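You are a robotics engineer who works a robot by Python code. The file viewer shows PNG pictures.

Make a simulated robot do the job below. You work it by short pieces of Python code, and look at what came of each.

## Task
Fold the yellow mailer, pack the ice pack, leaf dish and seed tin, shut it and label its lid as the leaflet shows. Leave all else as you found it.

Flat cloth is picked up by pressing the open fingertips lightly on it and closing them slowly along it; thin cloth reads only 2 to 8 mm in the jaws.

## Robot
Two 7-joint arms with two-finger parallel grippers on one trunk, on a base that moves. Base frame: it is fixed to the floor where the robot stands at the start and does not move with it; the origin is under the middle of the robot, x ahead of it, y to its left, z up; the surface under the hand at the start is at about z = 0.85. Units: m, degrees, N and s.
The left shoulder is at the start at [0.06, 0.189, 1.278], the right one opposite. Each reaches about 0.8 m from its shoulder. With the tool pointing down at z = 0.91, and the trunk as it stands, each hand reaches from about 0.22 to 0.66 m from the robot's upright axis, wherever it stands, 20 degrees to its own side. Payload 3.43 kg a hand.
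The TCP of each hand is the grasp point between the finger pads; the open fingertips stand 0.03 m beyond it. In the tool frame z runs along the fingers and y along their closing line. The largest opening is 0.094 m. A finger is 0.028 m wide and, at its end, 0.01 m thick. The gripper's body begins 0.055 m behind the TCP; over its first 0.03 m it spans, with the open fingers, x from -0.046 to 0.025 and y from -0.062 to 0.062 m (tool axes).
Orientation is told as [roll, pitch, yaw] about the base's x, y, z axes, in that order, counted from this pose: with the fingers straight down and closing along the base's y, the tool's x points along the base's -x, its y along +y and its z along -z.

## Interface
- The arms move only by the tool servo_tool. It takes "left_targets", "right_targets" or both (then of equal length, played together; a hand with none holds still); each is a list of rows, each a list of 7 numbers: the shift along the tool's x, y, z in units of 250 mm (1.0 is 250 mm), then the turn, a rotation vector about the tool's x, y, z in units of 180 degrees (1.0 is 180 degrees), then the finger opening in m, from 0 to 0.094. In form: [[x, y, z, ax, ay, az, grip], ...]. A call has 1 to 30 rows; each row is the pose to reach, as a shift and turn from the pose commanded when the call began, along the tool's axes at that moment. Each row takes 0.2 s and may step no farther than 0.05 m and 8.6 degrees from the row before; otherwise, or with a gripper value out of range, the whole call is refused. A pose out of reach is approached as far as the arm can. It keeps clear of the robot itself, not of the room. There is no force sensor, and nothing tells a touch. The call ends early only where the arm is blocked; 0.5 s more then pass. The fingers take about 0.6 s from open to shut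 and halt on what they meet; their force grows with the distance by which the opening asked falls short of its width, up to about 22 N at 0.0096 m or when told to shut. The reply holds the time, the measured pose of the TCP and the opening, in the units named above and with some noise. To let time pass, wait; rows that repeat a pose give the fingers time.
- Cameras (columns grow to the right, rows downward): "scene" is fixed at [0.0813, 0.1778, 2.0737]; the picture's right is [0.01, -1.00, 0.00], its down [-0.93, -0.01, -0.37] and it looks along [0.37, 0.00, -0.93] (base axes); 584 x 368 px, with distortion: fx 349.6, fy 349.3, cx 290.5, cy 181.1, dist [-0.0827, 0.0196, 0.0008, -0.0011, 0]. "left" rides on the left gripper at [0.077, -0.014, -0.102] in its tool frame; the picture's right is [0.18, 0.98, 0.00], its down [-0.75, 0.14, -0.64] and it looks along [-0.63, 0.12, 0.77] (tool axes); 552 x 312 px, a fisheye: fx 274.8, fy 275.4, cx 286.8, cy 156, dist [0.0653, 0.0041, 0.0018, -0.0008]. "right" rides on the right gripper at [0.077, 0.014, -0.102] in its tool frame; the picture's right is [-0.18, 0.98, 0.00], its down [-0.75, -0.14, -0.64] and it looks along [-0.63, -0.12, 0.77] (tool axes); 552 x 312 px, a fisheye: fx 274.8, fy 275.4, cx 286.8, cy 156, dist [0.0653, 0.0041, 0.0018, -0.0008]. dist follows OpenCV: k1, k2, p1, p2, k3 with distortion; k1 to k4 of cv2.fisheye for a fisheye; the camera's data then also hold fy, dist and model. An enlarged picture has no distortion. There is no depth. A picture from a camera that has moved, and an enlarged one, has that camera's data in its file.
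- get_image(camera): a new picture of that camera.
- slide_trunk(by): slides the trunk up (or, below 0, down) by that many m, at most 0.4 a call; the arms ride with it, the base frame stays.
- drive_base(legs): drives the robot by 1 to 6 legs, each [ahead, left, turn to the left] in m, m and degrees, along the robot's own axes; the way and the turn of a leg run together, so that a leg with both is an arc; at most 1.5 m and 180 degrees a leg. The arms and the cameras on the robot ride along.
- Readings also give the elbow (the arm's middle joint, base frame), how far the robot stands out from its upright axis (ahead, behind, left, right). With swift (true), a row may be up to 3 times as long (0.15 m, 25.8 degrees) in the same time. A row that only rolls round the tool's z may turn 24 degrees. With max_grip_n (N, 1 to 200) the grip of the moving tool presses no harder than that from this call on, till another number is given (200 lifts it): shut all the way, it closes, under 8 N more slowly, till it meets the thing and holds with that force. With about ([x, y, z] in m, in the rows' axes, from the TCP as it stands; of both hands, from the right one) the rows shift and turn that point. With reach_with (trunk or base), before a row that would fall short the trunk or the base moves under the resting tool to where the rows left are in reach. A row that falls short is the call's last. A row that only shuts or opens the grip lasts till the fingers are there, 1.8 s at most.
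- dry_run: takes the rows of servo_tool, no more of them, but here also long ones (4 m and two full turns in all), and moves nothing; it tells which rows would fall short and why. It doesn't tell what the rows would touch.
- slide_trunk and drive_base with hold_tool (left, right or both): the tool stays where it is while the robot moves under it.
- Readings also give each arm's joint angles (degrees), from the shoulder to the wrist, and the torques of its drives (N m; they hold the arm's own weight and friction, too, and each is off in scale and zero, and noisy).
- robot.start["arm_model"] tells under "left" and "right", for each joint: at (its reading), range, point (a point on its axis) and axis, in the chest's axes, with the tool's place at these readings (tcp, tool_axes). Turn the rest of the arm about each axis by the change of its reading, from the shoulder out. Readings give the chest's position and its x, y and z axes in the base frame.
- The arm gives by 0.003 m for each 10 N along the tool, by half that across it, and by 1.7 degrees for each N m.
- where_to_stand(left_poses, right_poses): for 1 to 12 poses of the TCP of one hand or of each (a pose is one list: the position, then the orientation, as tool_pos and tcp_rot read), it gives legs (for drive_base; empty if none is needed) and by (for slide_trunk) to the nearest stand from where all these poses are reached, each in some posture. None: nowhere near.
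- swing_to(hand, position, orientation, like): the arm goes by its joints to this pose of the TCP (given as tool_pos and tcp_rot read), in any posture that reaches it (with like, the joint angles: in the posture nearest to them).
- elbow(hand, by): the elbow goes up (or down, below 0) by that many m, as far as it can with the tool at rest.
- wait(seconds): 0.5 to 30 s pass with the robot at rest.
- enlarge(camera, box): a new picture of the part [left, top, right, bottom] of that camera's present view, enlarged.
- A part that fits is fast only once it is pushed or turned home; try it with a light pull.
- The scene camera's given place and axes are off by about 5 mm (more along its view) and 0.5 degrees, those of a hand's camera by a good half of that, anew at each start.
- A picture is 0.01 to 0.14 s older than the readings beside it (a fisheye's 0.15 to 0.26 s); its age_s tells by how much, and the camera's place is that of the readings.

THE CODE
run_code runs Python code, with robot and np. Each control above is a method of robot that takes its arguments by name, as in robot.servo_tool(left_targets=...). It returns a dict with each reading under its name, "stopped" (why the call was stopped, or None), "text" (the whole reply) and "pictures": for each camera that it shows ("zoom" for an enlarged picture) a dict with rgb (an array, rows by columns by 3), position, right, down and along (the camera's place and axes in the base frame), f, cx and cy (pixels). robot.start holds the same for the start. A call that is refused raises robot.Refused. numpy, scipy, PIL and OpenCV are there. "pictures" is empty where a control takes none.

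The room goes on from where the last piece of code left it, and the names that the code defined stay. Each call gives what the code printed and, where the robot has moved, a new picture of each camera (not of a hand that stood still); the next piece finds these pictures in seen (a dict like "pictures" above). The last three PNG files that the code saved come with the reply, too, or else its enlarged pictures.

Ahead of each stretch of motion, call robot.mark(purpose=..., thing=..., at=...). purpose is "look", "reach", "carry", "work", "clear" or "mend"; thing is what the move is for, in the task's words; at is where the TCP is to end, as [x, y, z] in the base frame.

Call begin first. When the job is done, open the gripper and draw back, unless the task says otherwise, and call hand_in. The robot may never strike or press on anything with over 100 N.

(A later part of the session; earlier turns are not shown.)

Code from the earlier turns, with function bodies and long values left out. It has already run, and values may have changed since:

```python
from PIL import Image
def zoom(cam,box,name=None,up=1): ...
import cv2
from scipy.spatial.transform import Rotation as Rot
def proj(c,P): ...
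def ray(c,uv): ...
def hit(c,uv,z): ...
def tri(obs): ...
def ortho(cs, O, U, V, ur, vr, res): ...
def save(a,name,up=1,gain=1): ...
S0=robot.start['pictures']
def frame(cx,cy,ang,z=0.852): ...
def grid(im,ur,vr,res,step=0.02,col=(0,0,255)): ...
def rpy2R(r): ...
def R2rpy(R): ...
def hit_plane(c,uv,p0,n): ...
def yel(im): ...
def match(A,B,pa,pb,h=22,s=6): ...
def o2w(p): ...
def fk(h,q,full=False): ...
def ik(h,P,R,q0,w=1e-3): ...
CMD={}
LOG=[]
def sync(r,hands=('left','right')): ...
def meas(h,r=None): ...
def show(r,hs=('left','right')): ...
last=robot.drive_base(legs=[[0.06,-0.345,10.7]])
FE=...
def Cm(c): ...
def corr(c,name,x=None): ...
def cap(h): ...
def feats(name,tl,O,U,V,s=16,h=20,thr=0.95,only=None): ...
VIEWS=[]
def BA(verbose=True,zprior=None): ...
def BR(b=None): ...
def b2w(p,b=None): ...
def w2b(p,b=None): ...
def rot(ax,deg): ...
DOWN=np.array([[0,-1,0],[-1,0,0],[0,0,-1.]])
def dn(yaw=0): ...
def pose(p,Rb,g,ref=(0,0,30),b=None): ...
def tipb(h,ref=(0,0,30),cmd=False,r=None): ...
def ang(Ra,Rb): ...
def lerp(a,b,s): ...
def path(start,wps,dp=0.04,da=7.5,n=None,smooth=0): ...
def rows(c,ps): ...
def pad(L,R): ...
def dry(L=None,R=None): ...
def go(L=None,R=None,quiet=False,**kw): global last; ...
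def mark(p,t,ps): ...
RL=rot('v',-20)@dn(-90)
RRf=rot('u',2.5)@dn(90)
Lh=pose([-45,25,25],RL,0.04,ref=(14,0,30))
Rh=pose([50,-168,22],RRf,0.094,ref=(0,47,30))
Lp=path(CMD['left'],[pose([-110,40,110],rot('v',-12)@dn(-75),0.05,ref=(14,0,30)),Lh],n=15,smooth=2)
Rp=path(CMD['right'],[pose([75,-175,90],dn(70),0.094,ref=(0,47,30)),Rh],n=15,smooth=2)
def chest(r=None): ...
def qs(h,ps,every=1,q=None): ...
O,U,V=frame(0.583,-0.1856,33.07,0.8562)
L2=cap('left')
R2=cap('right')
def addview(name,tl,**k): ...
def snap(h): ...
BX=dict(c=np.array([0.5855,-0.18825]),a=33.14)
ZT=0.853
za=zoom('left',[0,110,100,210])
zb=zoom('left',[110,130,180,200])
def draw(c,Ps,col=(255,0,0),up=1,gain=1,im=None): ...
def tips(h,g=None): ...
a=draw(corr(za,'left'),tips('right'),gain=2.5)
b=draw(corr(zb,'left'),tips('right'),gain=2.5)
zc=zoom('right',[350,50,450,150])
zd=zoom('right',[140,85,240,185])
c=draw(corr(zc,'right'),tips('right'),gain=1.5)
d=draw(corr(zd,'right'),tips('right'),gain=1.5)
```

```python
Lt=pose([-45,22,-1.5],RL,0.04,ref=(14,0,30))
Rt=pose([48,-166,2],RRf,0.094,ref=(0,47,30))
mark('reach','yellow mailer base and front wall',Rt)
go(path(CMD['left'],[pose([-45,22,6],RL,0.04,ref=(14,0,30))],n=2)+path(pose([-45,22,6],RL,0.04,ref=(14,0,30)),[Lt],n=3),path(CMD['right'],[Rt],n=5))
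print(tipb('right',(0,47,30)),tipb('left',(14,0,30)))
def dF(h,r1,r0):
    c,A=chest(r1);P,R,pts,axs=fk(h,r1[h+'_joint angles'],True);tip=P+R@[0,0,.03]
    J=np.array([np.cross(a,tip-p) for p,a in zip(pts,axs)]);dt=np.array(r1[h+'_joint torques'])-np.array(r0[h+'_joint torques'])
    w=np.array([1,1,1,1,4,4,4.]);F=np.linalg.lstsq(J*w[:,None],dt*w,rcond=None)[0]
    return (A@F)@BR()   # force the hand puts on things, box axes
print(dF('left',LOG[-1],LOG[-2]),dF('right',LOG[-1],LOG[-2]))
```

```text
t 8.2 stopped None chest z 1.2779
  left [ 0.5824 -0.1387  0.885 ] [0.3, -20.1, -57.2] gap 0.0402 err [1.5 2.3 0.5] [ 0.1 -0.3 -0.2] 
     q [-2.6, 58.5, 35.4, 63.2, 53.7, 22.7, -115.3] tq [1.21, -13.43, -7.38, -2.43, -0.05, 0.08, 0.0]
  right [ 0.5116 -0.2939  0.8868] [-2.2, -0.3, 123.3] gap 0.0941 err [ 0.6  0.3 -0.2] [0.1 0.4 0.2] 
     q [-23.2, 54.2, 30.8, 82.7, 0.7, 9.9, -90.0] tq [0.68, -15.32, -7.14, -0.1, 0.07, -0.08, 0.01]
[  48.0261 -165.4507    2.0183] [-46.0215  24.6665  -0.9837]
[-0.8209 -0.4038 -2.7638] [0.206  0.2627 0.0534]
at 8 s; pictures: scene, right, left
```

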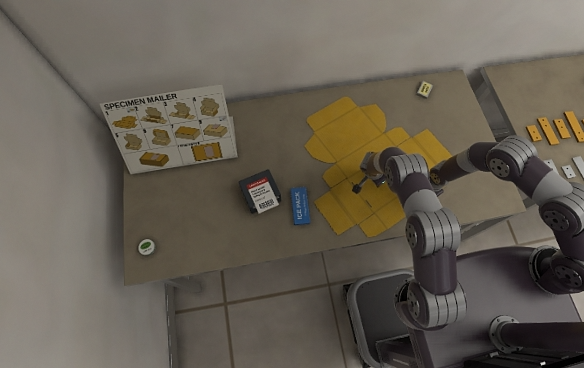

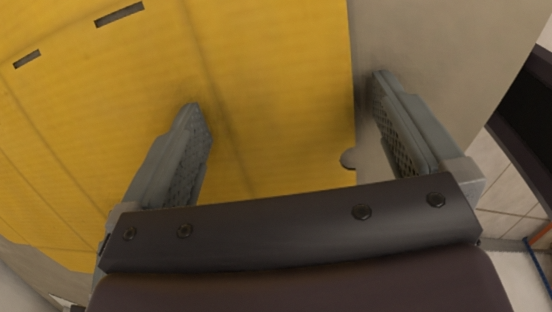

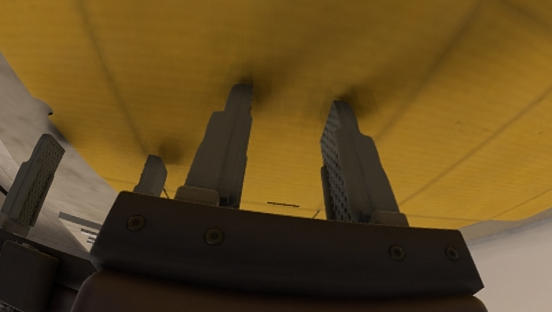

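```python
MT={}
for h in('left','right'):
    P,R=meas(h,robot.start);c=S0[h];MT[h]=(R.T@(c['position']-P),R.T@Cm(c))
print(MT)
def now(h,n=6):
    Ps=[];Rs=[]
    for i in range(n):
        c=snap(h);R=Cm(c)@MT[h][1].T;Ps.append(c['position']-R@MT[h][0]);Rs.append(R)
    return np.mean(Ps,0),Rot.from_matrix(Rs).mean().as_matrix(),np.std(Ps,0)
def err(h,n=6):
    P,R,s=now(h,n);e=(P-CMD[h][0])*1000@BR();er=Rot.from_matrix(R@CMD[h][1].T).as_rotvec()*57.3@BR();print(h,'err(box axes)',e.round(2),er.round(2),'sd',(s*1000).round(2));return P,R
err('left');err('right')
Lt=pose([-45,22,-4.5],RL,0.04,ref=(14,0,30))
Rt=pose([48,-166,-1.5],RRf,0.094,ref=(0,47,30))
go(path(CMD['left'],[Lt],n=2),path(CMD['right'],[Rt],n=2))
print(dF('left',LOG[-1],LOG[-3]),dF('right',LOG[-1],LOG[-3]))
err('left');err('right')
za=zoom('left',[20,105,100,185]);zb=zoom('left',[120,125,180,185])
zc=zoom('right',[330,45,410,125]);zd=zoom('right',[150,85,230,165])
def mosaic(zs,name='a.png',cols=2,size=None,target=130):
    ims=[]
    for z in zs:
        a=(z['rgb'] if isinstance(z,dict) else z).astype(float)
        if isinstance(z,dict): a=a*min(3,max(0.8,target/np.percentile(a.mean(2),70)))
        a=np.clip(a,0,255).astype(np.uint8)
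        if size: a=cv2.resize(a,(size,int(size*a.shape[0]/a.shape[1])),interpolation=cv2.INTER_AREA if size<a.shape[1] else cv2.INTER_CUBIC)
        ims.append(a)
    H=max(a.shape[0] for a in ims);W=max(a.shape[1] for a in ims);n=int(np.ceil(len(ims)/cols));o=np.zeros((H*n,W*cols,3),np.uint8)
    for i,a in enumerate(ims): o[i//cols*H:i//cols*H+a.shape[0],i%cols*W:i%cols*W+a.shape[1]]=a
    Image.fromarray(o).save(name)
mosaic([za,zb,zc,zd],size=450)
```

```text
{'left': (array([ 0.078 , -0.016 , -0.1027]), array([[ 0.1845, -0.7524, -0.6324],
       [ 0.9828,  0.1417,  0.1182],
       [ 0.0006, -0.6433,  0.7656]])), 'right': (array([ 0.0786,  0.0146, -0.1002]), array([[-0.1824, -0.7534, -0.6318],
       [ 0.9832, -0.1382, -0.119 ],
       [ 0.0023, -0.6429,  0.7659]]))}
left err(box axes) [1.17 2.83 0.91] [ 0.17 -0.02 -0.3 ] sd [0. 0. 0.]
right err(box axes) [-0.71 -1.22  0.71] [-0.4   0.19  0.02] sd [0. 0. 0.]
t 8.8 stopped None chest z 1.2784
  left [ 0.5824 -0.1386  0.8848] [0.3, -20.1, -57.2] gap 0.0404 err [1.5 2.4 3.3] [ 0.1 -0.3 -0.2] 
     q [-2.6, 58.9, 35.0, 63.0, 53.2, 22.8, -114.8] tq [0.33, -10.61, -6.52, -2.03, -0.13, -0.29, 0.01]
  right [ 0.5116 -0.2947  0.8839] [-2.2, -0.3, 123.3] gap 0.0941 err [ 0.6 -0.5  0.4] [0.1 0.4 0.2] 
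     q [-23.1, 54.9, 30.7, 82.2, 0.8, 9.8, -90.1] tq [0.61, -15.31, -6.99, -0.02, 0.06, -0.07, -0.01]
[  1.7494   1.1663 -10.7155] [ 0.0953  0.1853 -0.0477]
left err(box axes) [1.18 2.95 3.75] [ 0.15  0.01 -0.27] sd [0. 0. 0.]
right err(box axes) [-0.24 -1.54  1.33] [-0.25  0.17 -0.03] sd [0. 0. 0.]
at 9 s; pictures: scene, right, a.png
```

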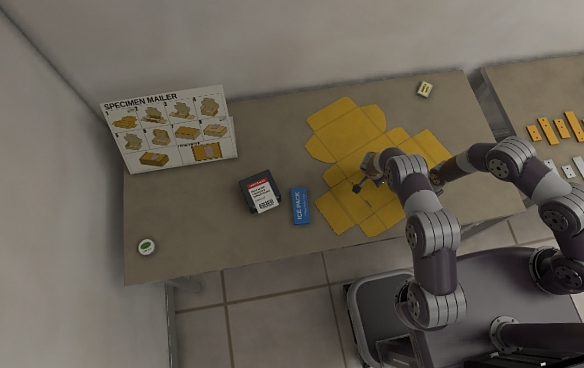

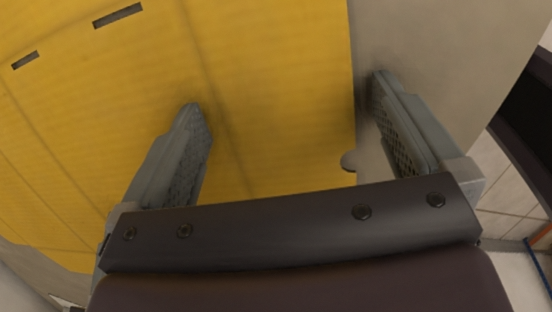

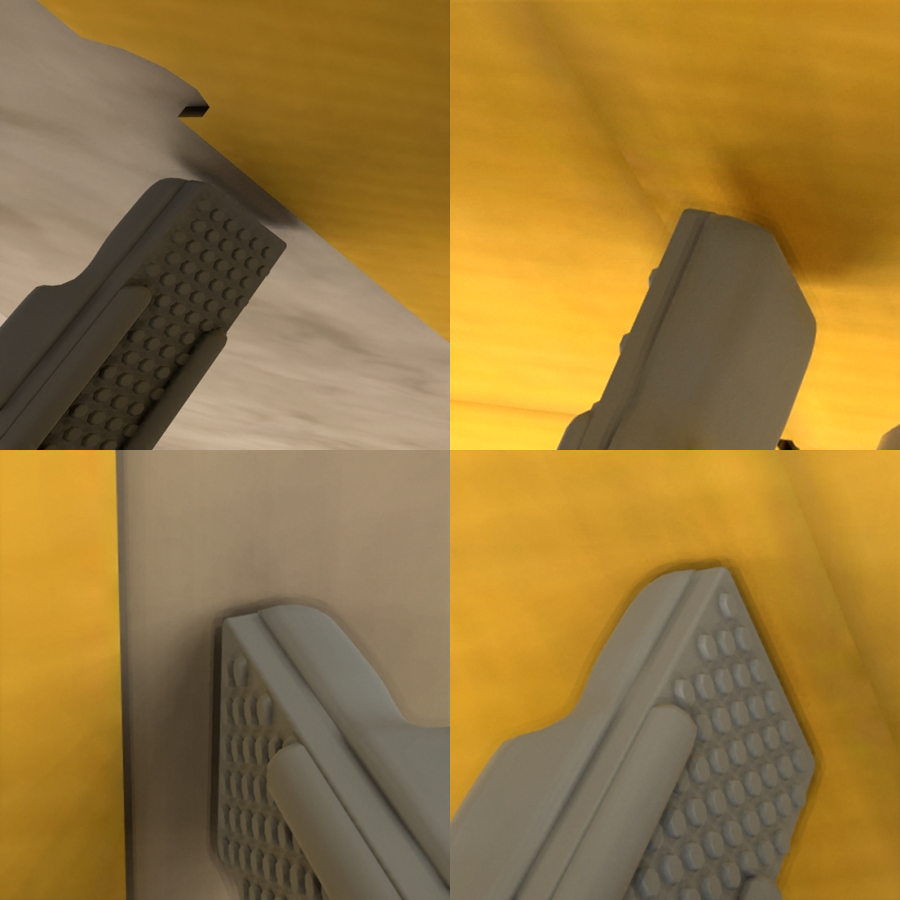

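```python
REF={'left':LOG[-3],'right':LOG[-1]}
Rt=pose([48,-162,-3.8],RRf,0.094,ref=(0,47,30))
go(None,path(CMD['right'],[Rt],n=2))
print(dF('right',LOG[-1],REF['right']),tipb('right',(0,47,30)))
za=zoom('left',[20,105,100,185]);zc=zoom('right',[330,45,410,125])
mosaic([za,zc],size=450)
```

```text
t 9.5 stopped None chest z 1.2783
  right [ 0.513  -0.2907  0.8822] [-2.1, -0.2, 123.3] gap 0.0941 err [-1.3  1.4  1. ] [-0.1  0.4  0.2] 
     q [-23.3, 55.7, 30.3, 81.2, 0.4, 10.5, -89.6] tq [1.08, -14.76, -7.04, -0.4, 0.03, -0.28, -0.12]
[ 1.0941  1.0723 -2.2864] [  46.1678 -162.5843   -2.5019]
at 10 s; pictures: scene, a.png
```

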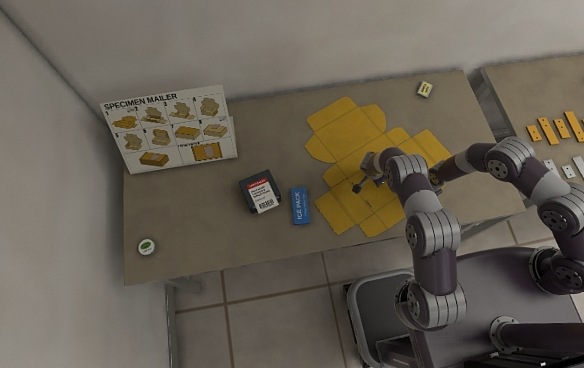

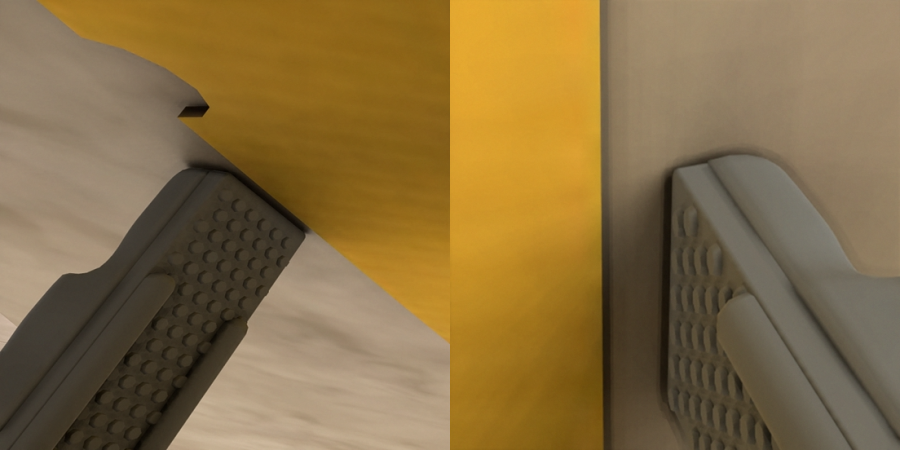

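```python
zz,kk,pts=BA(zprior=(0.8522,0.0004))
ZT=0.850;BX=dict(c=np.array([kk[1].real,kk[1].imag]),a=np.degrees(np.angle(kk[0]))+90)
c=corr(zc,'right');s=552/450
for p,z in(((673-450,168),.850),((668-450,410),.850),((601-450,168),.852),((603-450,410),.852),((608-450,168),.850)):
    print(p,w2b(hit(c,np.array(p)*s,z)))
print(tipb('right',(0,47,30)),tipb('right',(0,47,30),cmd=True))
q=w2b(np.c_[pts,np.full(len(pts),.852)])
for k in range(len(FE)): print(k,q[k,:2].round(1),end='; ')
```

```text
z 0.8523718251550092 +- 0.00039531896198036947
{'scene': array([ 4.4,  3.4,  2.2, 10.8,  0.9, 11.5]), 'left': array([-2.8, -4.5,  4.2, -0.7,  4.9, -5.3]), 'right': array([-1.1,  1.9,  2.9, -2.2,  5.9, -0.1])} [2.1 2.3 2.2 2.  1.9 1.6 0.6 0.6 0.6 1.  1.1 1.  0.4 0.5 0.6 1.  1.2 1.2]
rms [0.1, 0.17, 0.13, 0.1, 0.12, 0.11, 0.14]
centre (0.5854699441076884-0.1882342293410372j) scale 1.003079097322375 heading 33.178819170271375 [0.0006 0.0006]
(223, 168) [  61.503  -163.4775    0.    ]
(218, 410) [  32.5287 -163.7334    0.    ]
(151, 168) [  63.586  -156.0594    2.    ]
(153, 410) [  35.0304 -156.1264    2.    ]
(158, 168) [  62.5708 -157.0842    0.    ]
[  46.0873 -162.599     0.4981] [  47.9199 -162.016    -0.8   ]
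0 [-115.5  316.9]; 1 [112.8 315.9]; 2 [-182.6  286. ]; 3 [180.4 286.2]; 4 [-182.6  227.2]; 5 [180.5 227.5]; 6 [-200.1  139.8]; 7 [197.8 139.9]; 8 [-202.9   82.2]; 9 [201.1  82.9]; 10 [-283.7   75.5]; 11 [281.9  76.1]; 12 [-283.8  -75.3]; 13 [282.5 -74.6]; 14 [-203.4  -82.2]; 15 [201.1 -82. ]; 16 [-199.5 -139.8]; 17 [ 197.7 -138.9]; 18 [  -0.5 -151.4]; 19 [-119.    59.7]; 20 [-119.    26.6]; 21 [-119.1  -26. ]; 22 [-119.1  -59.5]; 23 [117.7  60.1]; 24 [117.7  26.6]; 25 [118.2 -25.7]; 26 [118.1 -59.5]; 27 [-120.   159.1]; 28 [118.2 158.7]; 29 [-123.2   83.2]; 30 [121.5  83.3]; 31 [-123.2  -83. ]; 32 [121.8 -83.2]; 33 [-101.8  381.8]; 34 [101.8 382.6]; 35 [-285.6   58.5]; 36 [-285.7   27.5]; 37 [-285.8  -27.2]; 38 [-285.8  -58.2]; 39 [283.8  58.6]; 40 [283.6  28.4]; 41 [283.8 -27.2]; 42 [283.6 -57.1];
at 10 s; pictures: none, as the robot has not moved
```

```python
BX['c']=BX['c']+(BR()@np.array([-0.00065,0,0]))[:2]
PADP=(0,47,30)
mark('work','yellow mailer front wall',pose([48,-142,40],RRf,0.094,ref=PADP))
go(None,path(CMD['right'],[pose([48,-154,-0.3],RRf,0.094,ref=PADP)],n=3))
F=dF('right',last,REF['right']);print(F,dF('left',last,REF['left']),tipb('right',PADP))
if F[1]<3.5:
    go(None,path(CMD['right'],[pose([48,-152.5,-0.3],RRf,0.094,ref=PADP)],n=1))
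    F=dF('right',last,REF['right']);print(F,dF('left',last,REF['left']),tipb('right',PADP))
za=zoom('left',[20,105,100,185]);zc=zoom('right',[330,45,410,125])
mosaic([za,zc],size=450)
```

```text
t 10.5 stopped None chest z 1.2782
  right [ 0.5192 -0.2864  0.8823] [-2.0, 0.0, 123.3] gap 0.0941 err [-1.5  0.8  0.6] [-0.3  0.4  0.1] 
     q [-23.3, 56.7, 29.4, 79.7, 0.4, 12.0, -89.6] tq [0.68, -17.03, -8.79, -1.4, 0.06, -0.69, -0.02]
[0.103  2.5691 1.6136] [ 0.6313 -0.0558 -9.1004] [  46.6421 -155.1116    0.678 ]
t 11.0 stopped None chest z 1.2782
  right [ 0.521  -0.2868  0.8826] [-2.0, -0.2, 123.4] gap 0.0941 err [-0.9 -0.5  0.9] [-0.1  0.5  0.2] 
     q [-23.3, 56.9, 29.2, 79.5, 0.4, 12.4, -89.6] tq [0.28, -17.66, -9.19, -1.7, 0.05, -0.98, 0.01]
[-0.6647  3.6561  1.6153] [ 1.8026 -0.3045 -9.9836] [  47.9317 -153.8242    0.9782]
at 11 s; pictures: scene, right, a.png
```

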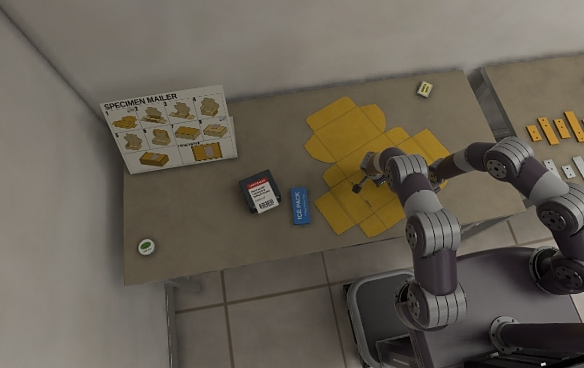

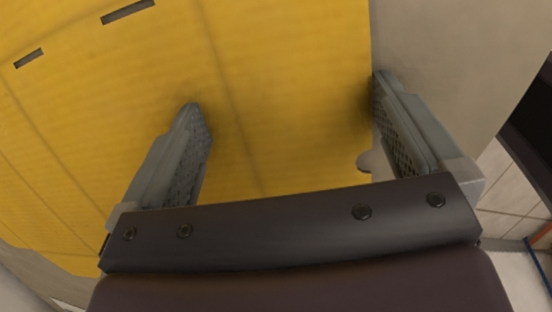

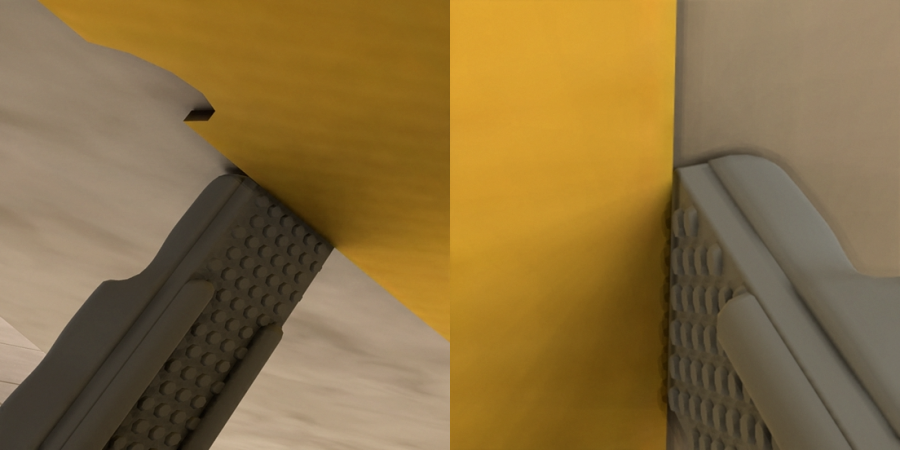

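```python
arc=lambda th,ex:pose([48,-76.5+ex-76*np.cos(np.radians(th)),-0.3+76*np.sin(np.radians(th))],RRf,0.094,ref=PADP)
ps=[arc(th,1.5*min(1,th/20)) for th in(2,5,9,14,20,26,32)]
go(None,ps)
print(dF('right',last,REF['right']),dF('left',last,REF['left']),tipb('right',PADP))
mosaic([snap('left'),zoom('right',[300,30,460,190])],size=552)
```

```text
t 12.8 stopped None chest z 1.2782
  right [ 0.5329 -0.2808  0.9239] [-2.4, -0.2, 123.2] gap 0.0941 err [ 0.  -1.6  1.9] [0.1 0.2 0. ] 
     q [-23.2, 51.2, 27.6, 81.9, 0.4, 16.8, -89.7] tq [0.08, -16.45, -7.42, -0.21, -0.07, -0.1, 0.07]
[-0.3199 -0.0733  2.3513] [ 0.9368 -0.1719 -9.8045] [  49.2608 -140.3588   41.9584]
at 13 s; pictures: scene, right, a.png
```

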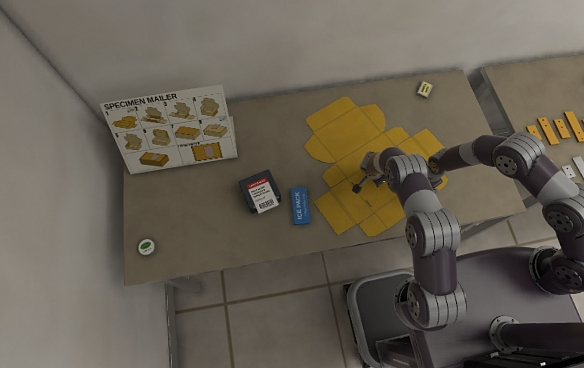

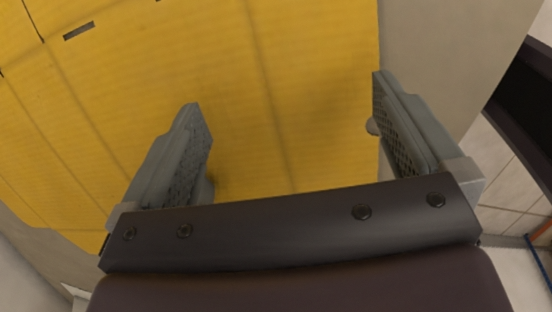

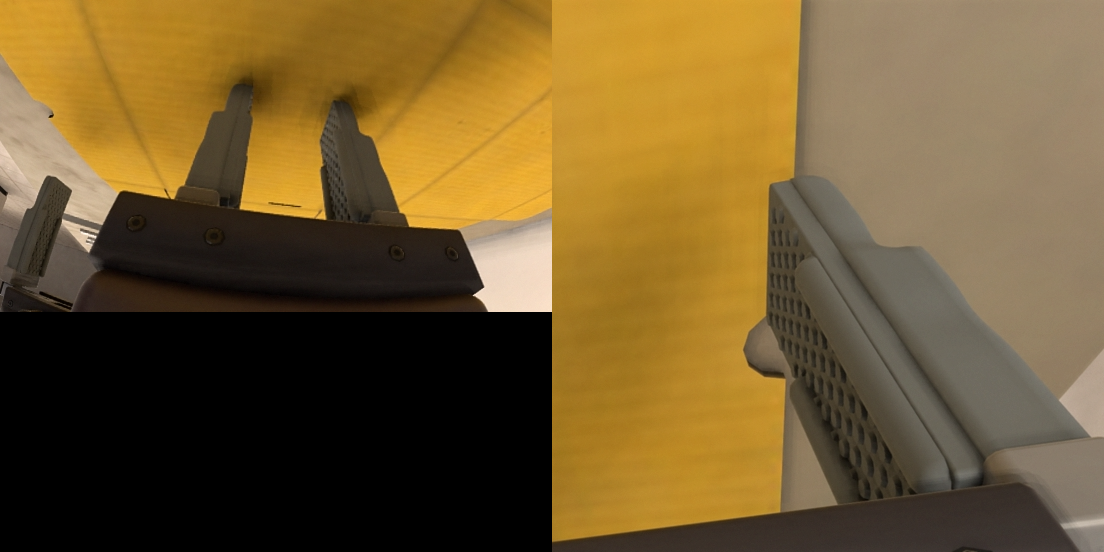

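```python
FEb=q[:,:2]+np.array([0.65,0])   # features in box mm
def fitflat(hands=('left','right'),only=None,s=16,tl=None,thr=0.95):
    a=np.radians(BX['a']);O_,U_,V_=frame(BX['c'][0],BX['c'][1],BX['a'],0.8523);out={}
    for h in hands:
        t=tl[h] if tl else (cap(h) if h!='scene' else [zoom('scene',[x,y,x+100,y+63]) for x in range(290,460,80) for y in range(85,250,50)])
        f=feats(h,t,O_,U_,V_,s=s,only=only,thr=thr)
        if len(f)<2: print(h,'few',len(f));continue
        P=np.array([hit(corr(c,h),uv,0.8523) for k,c,uv,*_ in f]);A=FEb[[x[0] for x in f]]/1000
        a_=A[:,0]+1j*A[:,1];b_=P[:,0]+1j*P[:,1];ok=np.ones(len(f),bool)
        for it in range(3):
            k=np.sum((b_[ok]-b_[ok].mean())*np.conj(a_[ok]-a_[ok].mean()));k/=abs(k);c=b_[ok].mean()-k*a_[ok].mean();e=abs(b_-c-k*a_)*1000;ok=e<max(1.5,2*np.median(e))
        nb=dict(c=np.array([c.real,c.imag]),a=np.degrees(np.angle(k))+90);out[h]=nb
        print(h,len(f),[x[0] for x in f],'res',e.round(1),'shift',w2b(np.r_[nb['c'],ZT])[:2].round(1),'turn',round(nb['a']-BX['a'],2))
    return out
fitflat(('left','right','scene'));save(snap('left')['rgb'],'a.png',0.3)
```

```text
left 8 [1, 18, 19, 23, 24, 29, 32, 34] res [2.  2.6 1.5 0.8 0.9 1.3 2.4 1.9] shift [-1.5  0.8] turn 0.3
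right 8 [0, 2, 18, 23, 24, 25, 28, 30] res [1.2 3.  3.1 0.2 0.2 0.7 0.5 0.1] shift [0.6 5.4] turn 0.49
scene 31 [0, 1, 2, 3, 4, 5, 6, 7, 8, 9, 10, 11, 12, 14, 16, 17, 19, 21, 22, 27, 28, 29, 31, 33, 34, 35, 36, 37, 38, 39, 40] res [0.1 0.5 0.4 0.3 0.2 0.2 0.2 0.2 0.2 0.1 0.2 0.1 0.2 0.2 0.4 0.6 0.2 0.  0.2 0.2 0.1 0.6 0.1 0.6 0.2 0.1 0.1 0.1 0.1 0.1 0.1] shift [0.2 1.9] turn 0.43
at 13 s; pictures: a.png
```

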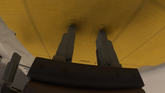

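```python
for r in LOG[1:]:
    print(r['t'],'L',r['left_tool_pos'],r['left_tcp_rot'],r['left_finger_gap'],r['left_joint torques'],r['left_joint angles'])
for r in LOG[1:]:
    c,A=chest(r);p,R=fk('right',r['right_joint angles']);print(r['t'],'R',r['right_tool_pos'],(A@p+c).round(4),r['right_tcp_rot'],r['right_finger_gap'],r['right_joint torques'],r['robot x, y, heading'],r['chest position'])
z1=zoom('left',[215,65,275,125]);z2=zoom('left',[310,80,370,140]);z3=zoom('left',[25,160,85,220])
mosaic([z1,z2,z3],cols=3,size=400)
```

```text
6.7 L [0.5788, -0.1397, 0.9134] [-0.1, -19.8, -57.0] 0.0405 [0.89, -14.87, -8.89, -3.32, 0.03, 0.17, 0.01] [-2.7, 53.7, 34.6, 68.2, 51.6, 23.1, -113.1]
8.2 L [0.5824, -0.1387, 0.885] [0.3, -20.1, -57.2] 0.0402 [1.21, -13.43, -7.38, -2.43, -0.05, 0.08, 0.0] [-2.6, 58.5, 35.4, 63.2, 53.7, 22.7, -115.3]
8.8 L [0.5824, -0.1386, 0.8848] [0.3, -20.1, -57.2] 0.0404 [0.33, -10.61, -6.52, -2.03, -0.13, -0.29, 0.01] [-2.6, 58.9, 35.0, 63.0, 53.2, 22.8, -114.8]
9.5 L [0.5824, -0.1387, 0.8848] [0.2, -20.1, -57.1] 0.0404 [0.78, -10.32, -6.38, -2.69, -0.02, -0.3, -0.03] [-2.6, 58.9, 34.9, 63.0, 53.1, 22.8, -114.7]
10.5 L [0.5825, -0.1386, 0.8848] [0.2, -20.1, -57.1] 0.0404 [0.54, -11.06, -5.69, -1.44, -0.09, -0.1, -0.09] [-2.6, 59.0, 34.9, 63.0, 53.0, 22.8, -114.6]
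11.0 L [0.5828, -0.1384, 0.8848] [0.3, -20.1, -57.1] 0.0402 [0.03, -11.0, -5.05, -1.64, -0.01, 0.03, -0.02] [-2.6, 59.0, 34.9, 63.0, 53.0, 22.7, -114.6]
12.8 L [0.5825, -0.1389, 0.885] [0.2, -20.2, -57.1] 0.0402 [-0.01, -11.0, -5.37, -1.17, -0.15, -0.12, -0.05] [-2.6, 58.9, 35.0, 63.1, 53.2, 22.7, -114.7]
6.7 R [0.5072, -0.296, 0.908] [ 0.5066 -0.2957  0.9102] [-2.7, 0.3, 122.8] 0.0941 [0.52, -14.97, -7.35, 0.08, 0.03, 0.0, -0.01] [0.0918, -0.3347, 10.9] [0.0957, -0.3369, 1.2778]
8.2 R [0.5116, -0.2939, 0.8868] [ 0.511  -0.2941  0.8886] [-2.2, -0.3, 123.3] 0.0941 [0.68, -15.32, -7.14, -0.1, 0.07, -0.08, 0.01] [0.0918, -0.3347, 10.9] [0.0957, -0.3371, 1.2779]
8.8 R [0.5116, -0.2947, 0.8839] [ 0.5108 -0.294   0.8861] [-2.2, -0.3, 123.3] 0.0941 [0.61, -15.31, -6.99, -0.02, 0.06, -0.07, -0.01] [0.0918, -0.3347, 10.9] [0.0944, -0.3369, 1.2784]
9.5 R [0.513, -0.2907, 0.8822] [ 0.5129 -0.2912  0.884 ] [-2.1, -0.2, 123.3] 0.0941 [1.08, -14.76, -7.04, -0.4, 0.03, -0.28, -0.12] [0.0918, -0.3347, 10.9] [0.0943, -0.3369, 1.2783]
10.5 R [0.5192, -0.2864, 0.8823] [ 0.5187 -0.2872  0.8838] [-2.0, 0.0, 123.3] 0.0941 [0.68, -17.03, -8.79, -1.4, 0.06, -0.69, -0.02] [0.0918, -0.3347, 10.9] [0.0939, -0.3371, 1.2782]
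11.0 R [0.521, -0.2868, 0.8826] [ 0.5193 -0.287   0.8836] [-2.0, -0.2, 123.4] 0.0941 [0.28, -17.66, -9.19, -1.7, 0.05, -0.98, 0.01] [0.0918, -0.3347, 10.9] [0.0942, -0.3371, 1.2782]
12.8 R [0.5329, -0.2808, 0.9239] [ 0.5329 -0.2785  0.9265] [-2.4, -0.2, 123.2] 0.0941 [0.08, -16.45, -7.42, -0.21, -0.07, -0.1, 0.07] [0.0918, -0.3347, 10.9] [0.0947, -0.3367, 1.2782]
at 13 s; pictures: a.png
```

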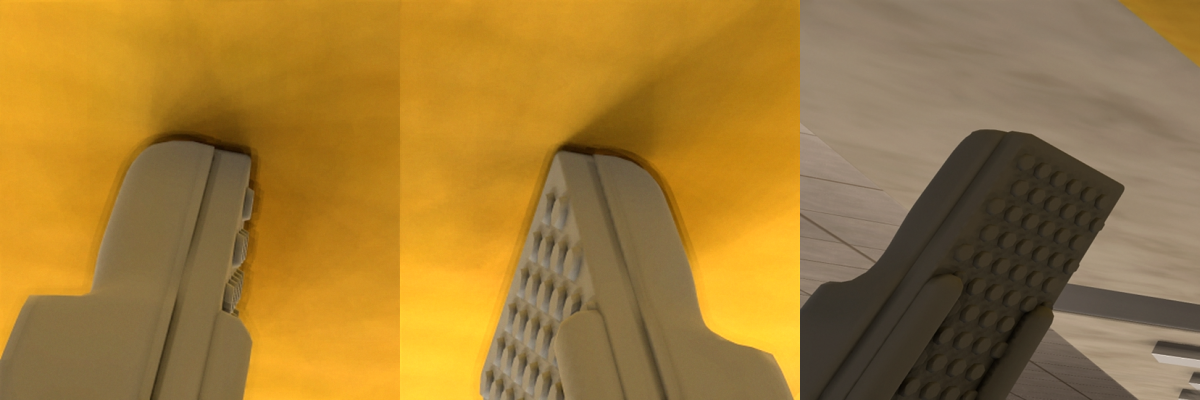

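```python
BX=fitflat(('scene',))['scene']
RRf=rot('u',3.0)@dn(90)
pl=tipb('left',(14,0,30),cmd=True)
Lt=(CMD['left'][0]+[0,0,-0.0045],CMD['left'][1],0.04)
f=lambda v,w:pose([40,v,w],RRf,0.094,ref=PADP)
ps=[f(-154,28),f(-163,13),f(-165,4),f(-164,-0.6),f(-160,-0.8),f(-155,-0.8),f(-151,-0.8),f(-148.5,-0.5)]
ps+=[f(-148+0.06*th+76*(1-np.cos(np.radians(th))),-0.5+76*np.sin(np.radians(th))) for th in(4,10,17,24)]
mark('mend','yellow mailer front wall',ps[-1])
go(path(CMD['left'],[Lt],n=3),ps)
print(dF('right',last,REF['right']),dF('left',last,REF['left']),tipb('right',PADP))
mosaic([zoom('left',[0,40,180,220]),zoom('right',[300,30,460,190])],size=500)
```

```text
scene 31 [0, 1, 2, 3, 4, 5, 6, 7, 8, 9, 10, 11, 12, 14, 16, 17, 19, 21, 22, 27, 28, 29, 31, 33, 34, 35, 36, 37, 38, 39, 40] res [0.1 0.5 0.4 0.3 0.2 0.2 0.2 0.2 0.2 0.1 0.2 0.1 0.2 0.2 0.4 0.6 0.2 0.  0.2 0.2 0.1 0.6 0.1 0.6 0.2 0.1 0.1 0.1 0.1 0.1 0.1] shift [0.2 1.9] turn 0.43
t 15.6 stopped None chest z 1.2783
  left [ 0.5815 -0.1382  0.8858] [0.3, -20.2, -57.1] gap 0.0394 err [0.6 2.8 8.8] [-0.  -0.3 -0.1] 
     q [-2.5, 59.2, 34.7, 62.8, 52.9, 22.9, -114.5] tq [0.36, -6.56, -2.19, 0.4, -0.34, -0.17, -0.06]
  right [ 0.5309 -0.2718  0.9143] [-2.9, -0.4, 123.7] gap 0.0941 err [0.8 0.7 1.5] [0.3 0.3 0.1] 
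     q [-24.1, 53.0, 28.1, 80.4, 0.8, 15.5, -89.7] tq [0.74, -16.42, -7.33, -0.12, 0.04, -0.13, -0.02]
[0.3203 0.0028 2.0987] [  0.7873  -0.9653 -18.0959] [  39.7109 -139.0362   31.9613]
at 16 s; pictures: scene, right, a.png
```

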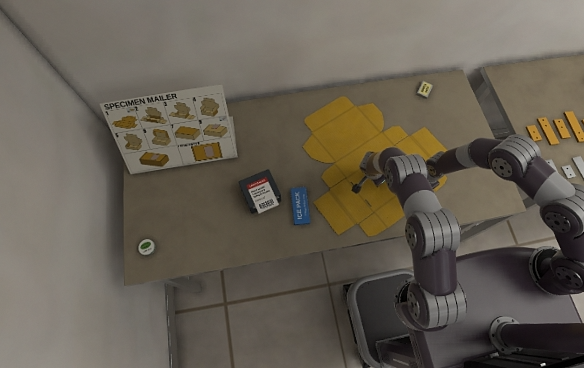

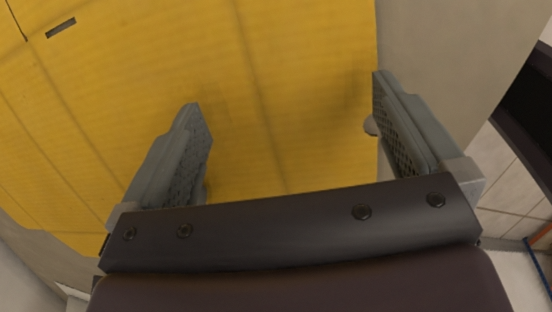

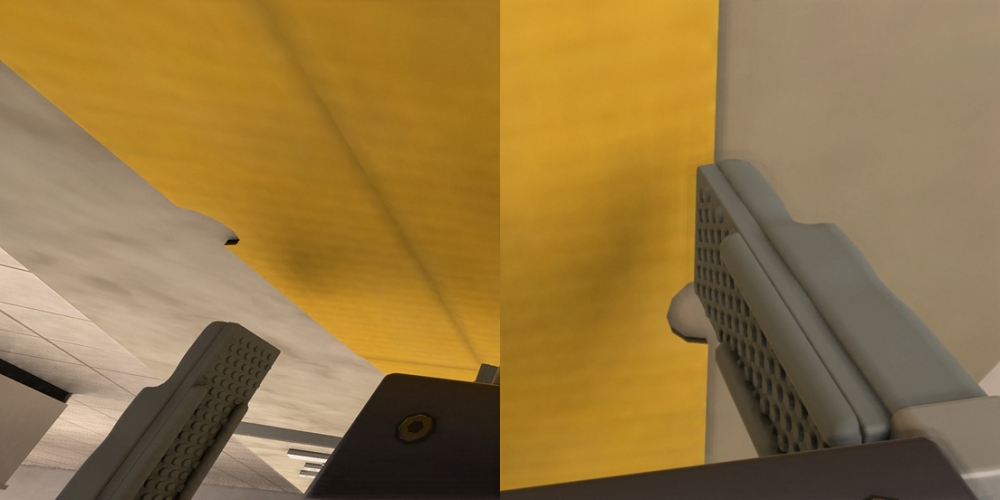

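```python
fitflat(('scene',),s=24)
mosaic([zoom('left',[60,100,110,150]),zoom('left',[20,105,100,185])],size=500)
```

```text
scene 32 [0, 1, 2, 3, 4, 5, 6, 7, 8, 9, 10, 11, 12, 14, 16, 17, 19, 21, 22, 27, 28, 29, 31, 33, 34, 35, 36, 37, 38, 39, 40, 41] res [0.3 0.6 0.3 0.2 0.4 0.3 0.2 0.3 0.3 0.1 0.4 0.  0.2 0.1 0.2 0.2 0.2 0.1 0.2 0.3 0.3 0.5 0.1 0.4 0.4 0.2 0.2 0.3 0.3 0.1 0.1 0. ] shift [-0.6  4. ] turn 0.95
at 16 s; pictures: a.png
```

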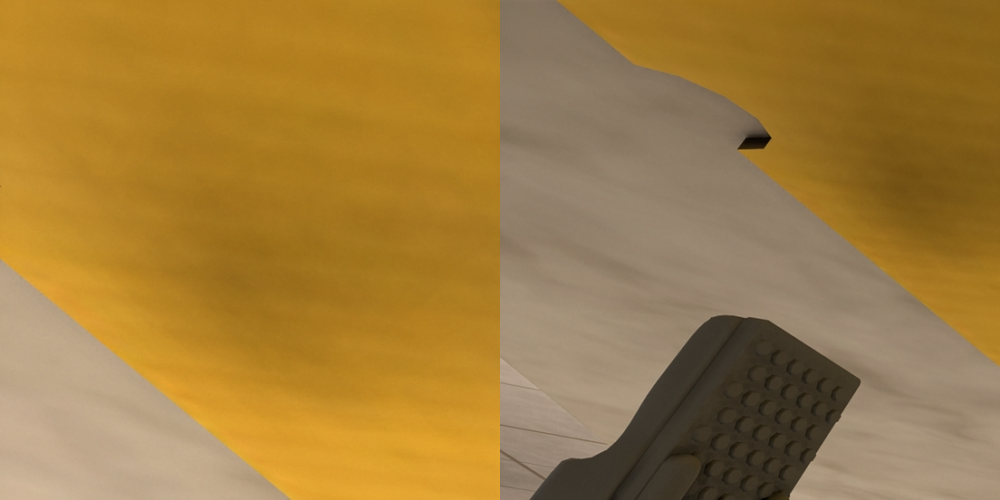

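```python
BX=fitflat(('scene',),s=24)['scene']
big=[corr(t,'scene') for t in [zoom('scene',[x,y,x+190,y+120]) for x in (100,230,380) for y in (50,140,220)]]
ur_=[-0.8,0.8];vr_=[0.25,0.37]
a=np.radians(10.0);T_=np.array([np.sin(a),-np.cos(a),0]);N_=np.array([np.cos(a),np.sin(a),0])
o=ortho(big,[0,0,0.85],T_,N_,ur_,vr_,0.0012)
o=grid(np.clip(o*1.6,0,255).astype(np.uint8),ur_,vr_,0.0012,0.05)
save(cv2.resize(o,None,fx=1,fy=3,interpolation=cv2.INTER_CUBIC),'a.png')
print(BX,BX['c']@T_[:2],BX['c']@N_[:2])
```

```text
scene 32 [0, 1, 2, 3, 4, 5, 6, 7, 8, 9, 10, 11, 12, 14, 16, 17, 19, 21, 22, 27, 28, 29, 31, 33, 34, 35, 36, 37, 38, 39, 40, 41] res [0.3 0.6 0.3 0.2 0.4 0.3 0.2 0.3 0.1 0.1 0.4 0.1 0.2 0.1 0.2 0.2 0.2 0.1 0.2 0.3 0.3 0.5 0.1 0.4 0.4 0.2 0.2 0.3 0.3 0.1 0.1 0. ] shift [-0.6  4. ] turn 0.95
{'c': array([ 0.5898, -0.184 ]), 'a': np.float64(34.55825814421055)} 0.283645452631267 0.5488877457389056
at 16 s; pictures: a.png
```

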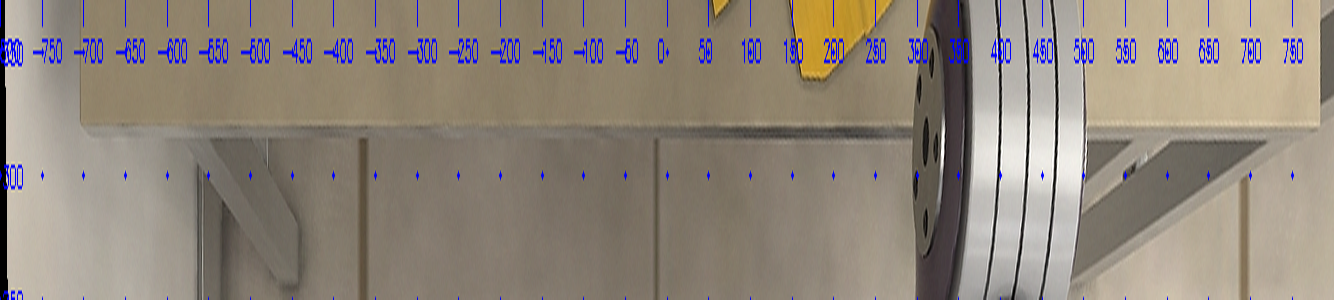

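```python
def tb(t,n,a=10.0): return dict(c=(T_*t+N_*n)[:2],a=a)
B1=tb(0.35,0.416)
def blerp(b0,b1,s): return dict(c=b0['c']+(b1['c']-b0['c'])*s,a=b0['a']+(b1['a']-b0['a'])*s)
RRd=rot('u',24)@dn(0);E=(14,0,30)
Ld=lambda w,b=None,d=0:pose([-215-d,88+d,w],rot('u',1)@dn(0),0.001,ref=E,b=b)
Rd=lambda w,b=None,d=0:pose([215+d,88+d,w],RRd,0.001,ref=E,b=b)
up=lambda p,h:(p[0]+[0,0,h],p[1],p[2])
Lp=path(CMD['left'],[up(CMD['left'],0.03),Ld(35),Ld(5)],n=15,smooth=1)
Rp=path(CMD['right'],[pose([150,0,50],rot('u',12)@dn(35),0.03,ref=E),Rd(30),Rd(5)],n=15,smooth=1)
print(len(Lp),len(Rp));dry(Lp,Rp);ql=qs('left',Lp,5);qr=qs('right',Rp,5)
ss=np.linspace(0,1,14)[1:];ss=ss*ss*(3-2*ss)
Lq=[Ld(-1,blerp(BX,B1,s)) for s in ss];Rq=[Rd(-1,blerp(BX,B1,s)) for s in ss]
dry([Lp[-1]]+Lq,[Rp[-1]]+Rq);qs('left',Lq,4,ql);qs('right',Rq,4,qr)
```

```text
15 15
dry: every row is in reach
left 0 [  -2.   57.   34.   66.   52.   22. -111.] 0.0 0.0
left 5 [  3.  59.  22.  78.  40.  16. -73.] 0.0 0.0
left 10 [  9.  66.  10.  80.  10.  20. -16.] 0.0 0.0
left 14 [13. 74.  7. 71. -0. 27. 11.] 0.0 0.0
right 0 [-22.  54.  27.  78.   2.  16. -86.] 0.0 0.0
right 5 [-15.  61.  21.  69.   7.  21. -66.] 0.0 0.0
right 10 [ -9.  74.  12.  53.  13.  25. -46.] 0.0 0.0
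right 14 [ -5.  98.  -2.  29.  14.  33. -29.] 0.0 0.0
dry: every row is in reach
left 0 [13. 75.  7. 70. -0. 27. 11.] 0.0 0.0
left 4 [10. 73.  9. 74. -0. 23.  6.] 0.0 0.0
left 8 [ 5. 69. 11. 79. -0. 19. -1.] 0.0 0.0
left 12 [ 2. 68. 12. 82.  0. 17. -3.] 0.0 0.0
right 0 [ -5.  98.  -1.  30.  14.  31. -29.] 0.0 0.0
right 4 [ -2.  71.  26.  51.  32.  10. -43.] 0.0 0.0
right 8 [  3.  40.  78.  36.  49.   4. -56.] 0.0 0.0
right 12 [   6.   28.   94.   35.  115.    2. -119.] 0.0 0.0
at 16 s; pictures: scene
```

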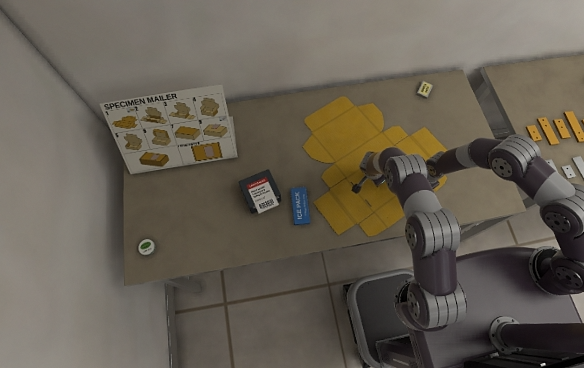

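```python
l0=up(CMD['left'],0.018)
Lp=[l0]+path(l0,[pose([-130,55,40],rot('v',-10)@dn(-45),0.02,ref=E),Ld(25),Ld(4)],n=14,smooth=1)
mark('reach','yellow mailer side panels',Rp[-1])
Rp=path(CMD['right'],[pose([150,0,50],rot('u',12)@dn(35),0.03,ref=E),Rd(30),Rd(4)],n=15,smooth=1)
go(Lp,Rp);REF={'left':last,'right':last}
print(tipb('left',E),tipb('right',E))
mosaic([zoom('left',[180,20,380,220]),zoom('right',[180,20,380,220])],size=450)
```

```text
t 19.8 stopped None chest z 1.2766
  left [0.5519 0.0528 0.884 ] [-0.3, -1.0, 34.5] gap 0.0 err [ 0.5  2.2 -0.2] [-0.2 -0.2 -0.1] 
     q [13.4, 71.8, 10.9, 69.5, 0.3, 26.6, 10.1] tq [0.92, -16.2, -9.12, -3.03, 0.02, -0.1, 0.04]
  right [ 0.7856 -0.3084  0.8877] [0.1, -23.9, 34.9] gap 0.0 err [0.9 2.4 0.6] [0.  0.1 0.4] 
     q [-5.6, 96.3, 0.3, 29.6, 14.5, 31.7, -29.6] tq [0.26, -19.93, -9.47, -2.12, 0.11, -0.26, 0.07]
[-216.3926   89.6465    3.7606] [213.4467  90.0505   4.6004]
at 20 s; pictures: scene, right, left, a.png
```

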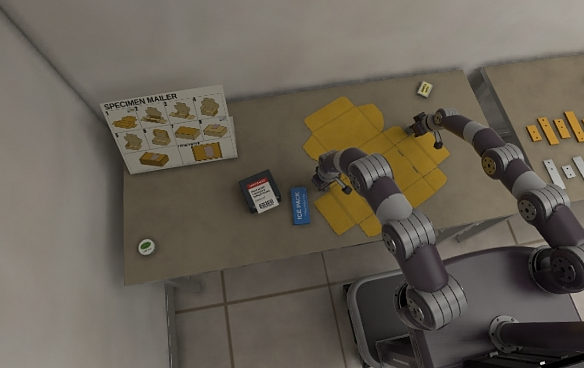

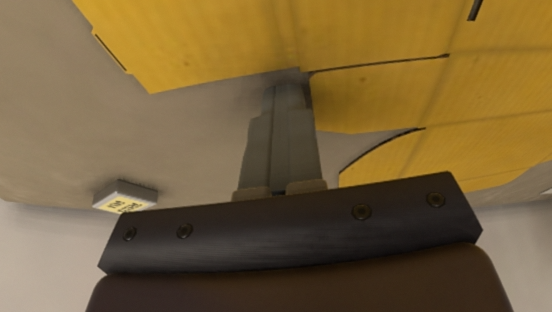

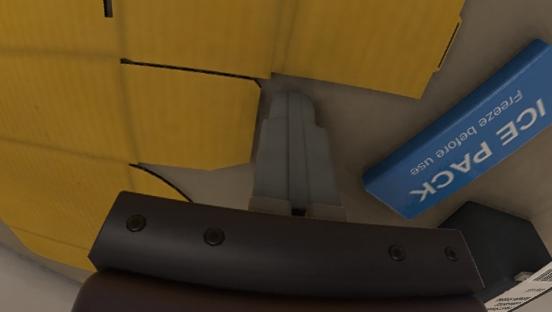

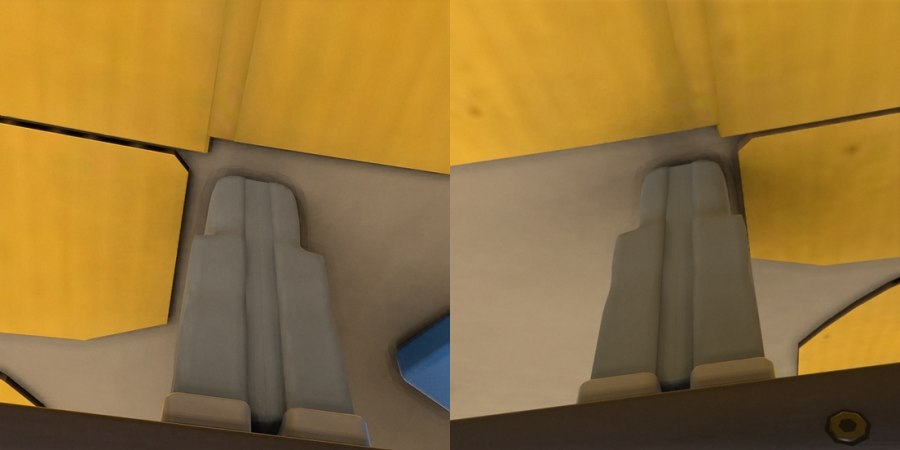

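```python
Lq=[Ld(-1),pose([-212,82,-1],rot('u',1)@dn(0),0.001,ref=E)];Rq=[Rd(-1.2),pose([214,82,-1.2],RRd,0.001,ref=E)]
ss=np.linspace(0,1,15)[1:];ss=ss*ss*(3-2*ss)
for s in ss:
    b=blerp(BX,B1,s)
    Lq.append(pose([-210,78.3,-1],rot('u',1)@dn(0),0.001,ref=E,b=b));Rq.append(pose([214,78.3,-1.2],rot('u',24-22*s)@dn(0),0.001,ref=E,b=b))
mark('carry','yellow mailer',Rq[-1])
go(Lq,Rq);BX=B1
print(tipb('left',E),tipb('right',E))
fitflat(('left','right','scene'),s=24)
save(zoom('scene',[300,110,500,270])['rgb'],'a.png',1.4,1.5)
```

```text
t 23.5 stopped None chest z 1.2774
  left [ 0.5248 -0.0472  0.8802] [0.1, -1.1, 9.6] gap 0.0 err [0.4 2.5 1. ] [ 0.1 -0.1 -0.4] 
     q [2.1, 63.6, 18.3, 82.1, -0.5, 14.8, -2.7] tq [-1.07, -12.08, -6.05, -0.9, 0.17, -0.01, 0.07]
  right [ 0.5984 -0.4658  0.8802] [0.3, -1.8, 10.1] gap 0.0 err [0.9 1.5 0.9] [0.3 0.2 0.1] 
     q [4.6, 59.1, 26.7, 78.0, 1.8, 14.3, -5.7] tq [1.81, -13.33, -5.0, 1.21, -0.24, 0.34, -0.02]
[-212.5326   79.2101   -0.0632] [212.5002  79.3726  -0.2245]
left 11 [1, 6, 8, 10, 19, 20, 27, 29, 34, 35, 36] res [1.3 2.4 0.7 0.4 0.6 0.5 0.6 0.4 1.2 0.2 0.2] shift [ 2.  -2.4] turn 0.14
right 9 [7, 9, 11, 23, 24, 30, 33, 39, 40] res [0.8 0.5 0.4 0.4 0.3 0.9 1.  0.4 0.4] shift [1.3 0.3] turn -0.24
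scene 34 [0, 1, 2, 3, 4, 5, 7, 10, 11, 12, 13, 14, 15, 16, 17, 19, 20, 21, 22, 23, 24, 25, 28, 29, 30, 31, 33, 34, 35, 36, 37, 38, 41, 42] res [0.2 0.4 0.4 0.4 1.2 0.1 0.3 0.1 0.1 0.2 0.3 0.2 0.1 0.3 0.4 0.1 0.3 0.  0.3 0.2 0.2 0.1 0.1 0.4 0.1 0.2 0.4 0.5 0.1 0.1 0.2 0.2 0.3 0.3] shift [ 0.  -1.2] turn 0.29
at 24 s; pictures: scene, right, left, a.png
```

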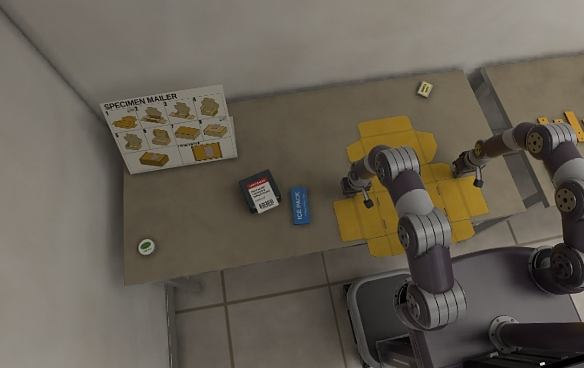

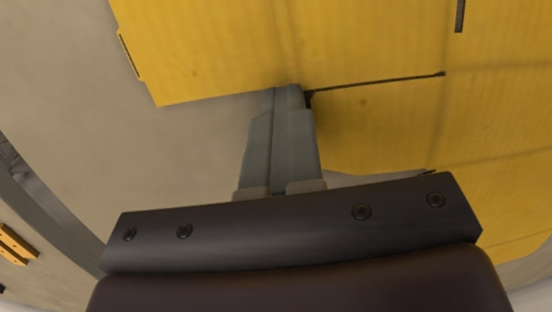

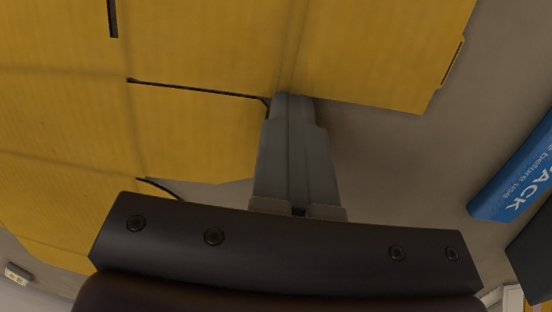

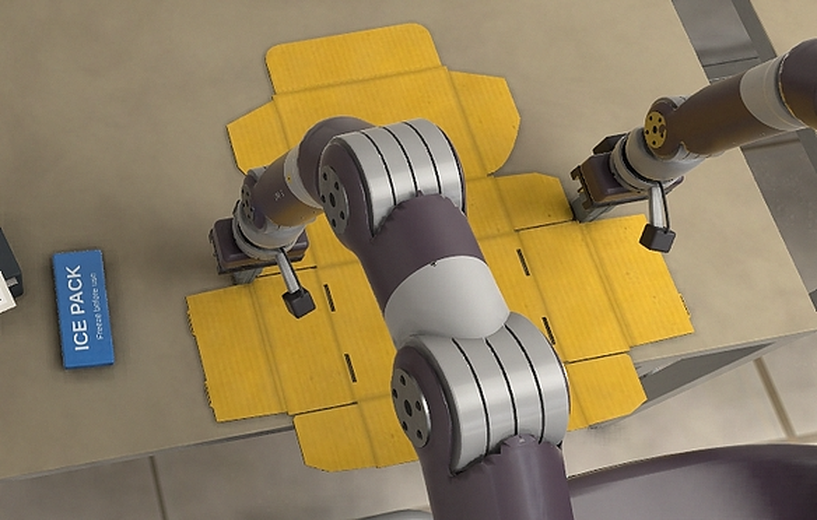

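```python
BX=dict(c=b2w([0.5,-1.1,0])[:2],a=10.15)
PADM=(0,-47,30)
def scoop(th,tau,s,g,u=-70,off=0):
    Rb=rot('u',tau)@dn(-90);t=np.radians(th)
    e=np.array([u,-81-76*np.cos(t),76*np.sin(t)])
    return pose(e,Rb,g,ref=(0,-g*500+off,30-s))
for u in(-100,-70,-40):
  for tau in(15,22,30):
    p=scoop(0,tau,14,0.094,u)
    print(u,tau,end=' ');dry(path(CMD['left'],[up(CMD['left'],0.05),up(p,0.05),p],n=20))
```

```text
-100 15 dry: every row is in reach
-100 22 dry: left hand would fall short: row 18, 19, 20 (row 18: the arm would meet the robot's body; short by 0.006 m and 2.0 degrees; the last pose is in reach with the trunk moved by 0.05 m; with reach_with the robot looks for a place from which the rows are in reach)
-100 30 dry: left hand would fall short: row 17, 18, 19, 20 (row 17: the arm would meet the robot's body; short by 0.016 m and 6.0 degrees; the last pose is in reach with the trunk moved by 0.1 m; with reach_with the robot looks for a place from which the rows are in reach)
-70 15 dry: every row is in reach
-70 22 dry: left hand would fall short: row 18, 19, 20 (row 18: the arm would meet the robot's body; short by 0.007 m and 2.0 degrees; the last pose is in reach with the trunk moved by 0.05 m; with reach_with the robot looks for a place from which the rows are in reach)
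-70 30 dry: left hand would fall short: row 17, 18, 19, 20 (row 17: the arm would meet the robot's body; short by 0.017 m and 6.0 degrees; the last pose is in reach with the trunk moved by 0.1 m; with reach_with the robot looks for a place from which the rows are in reach)
-40 15 dry: every row is in reach
-40 22 dry: left hand would fall short: row 18, 19, 20 (row 18: the arm would meet the robot's body; short by 0.008 m and 3.0 degrees; the last pose is in reach with the trunk moved by 0.05 m; with reach_with the robot looks for a place from which the rows are in reach)
-40 30 dry: left hand would fall short: row 17, 18, 19, 20 (row 17: the arm would meet the robot's body; short by 0.018 m and 6.0 degrees; the last pose is in reach with the trunk moved by -0.2 m; with reach_with the robot looks for a place from which the rows are in reach)
at 24 s; pictures: scene
```

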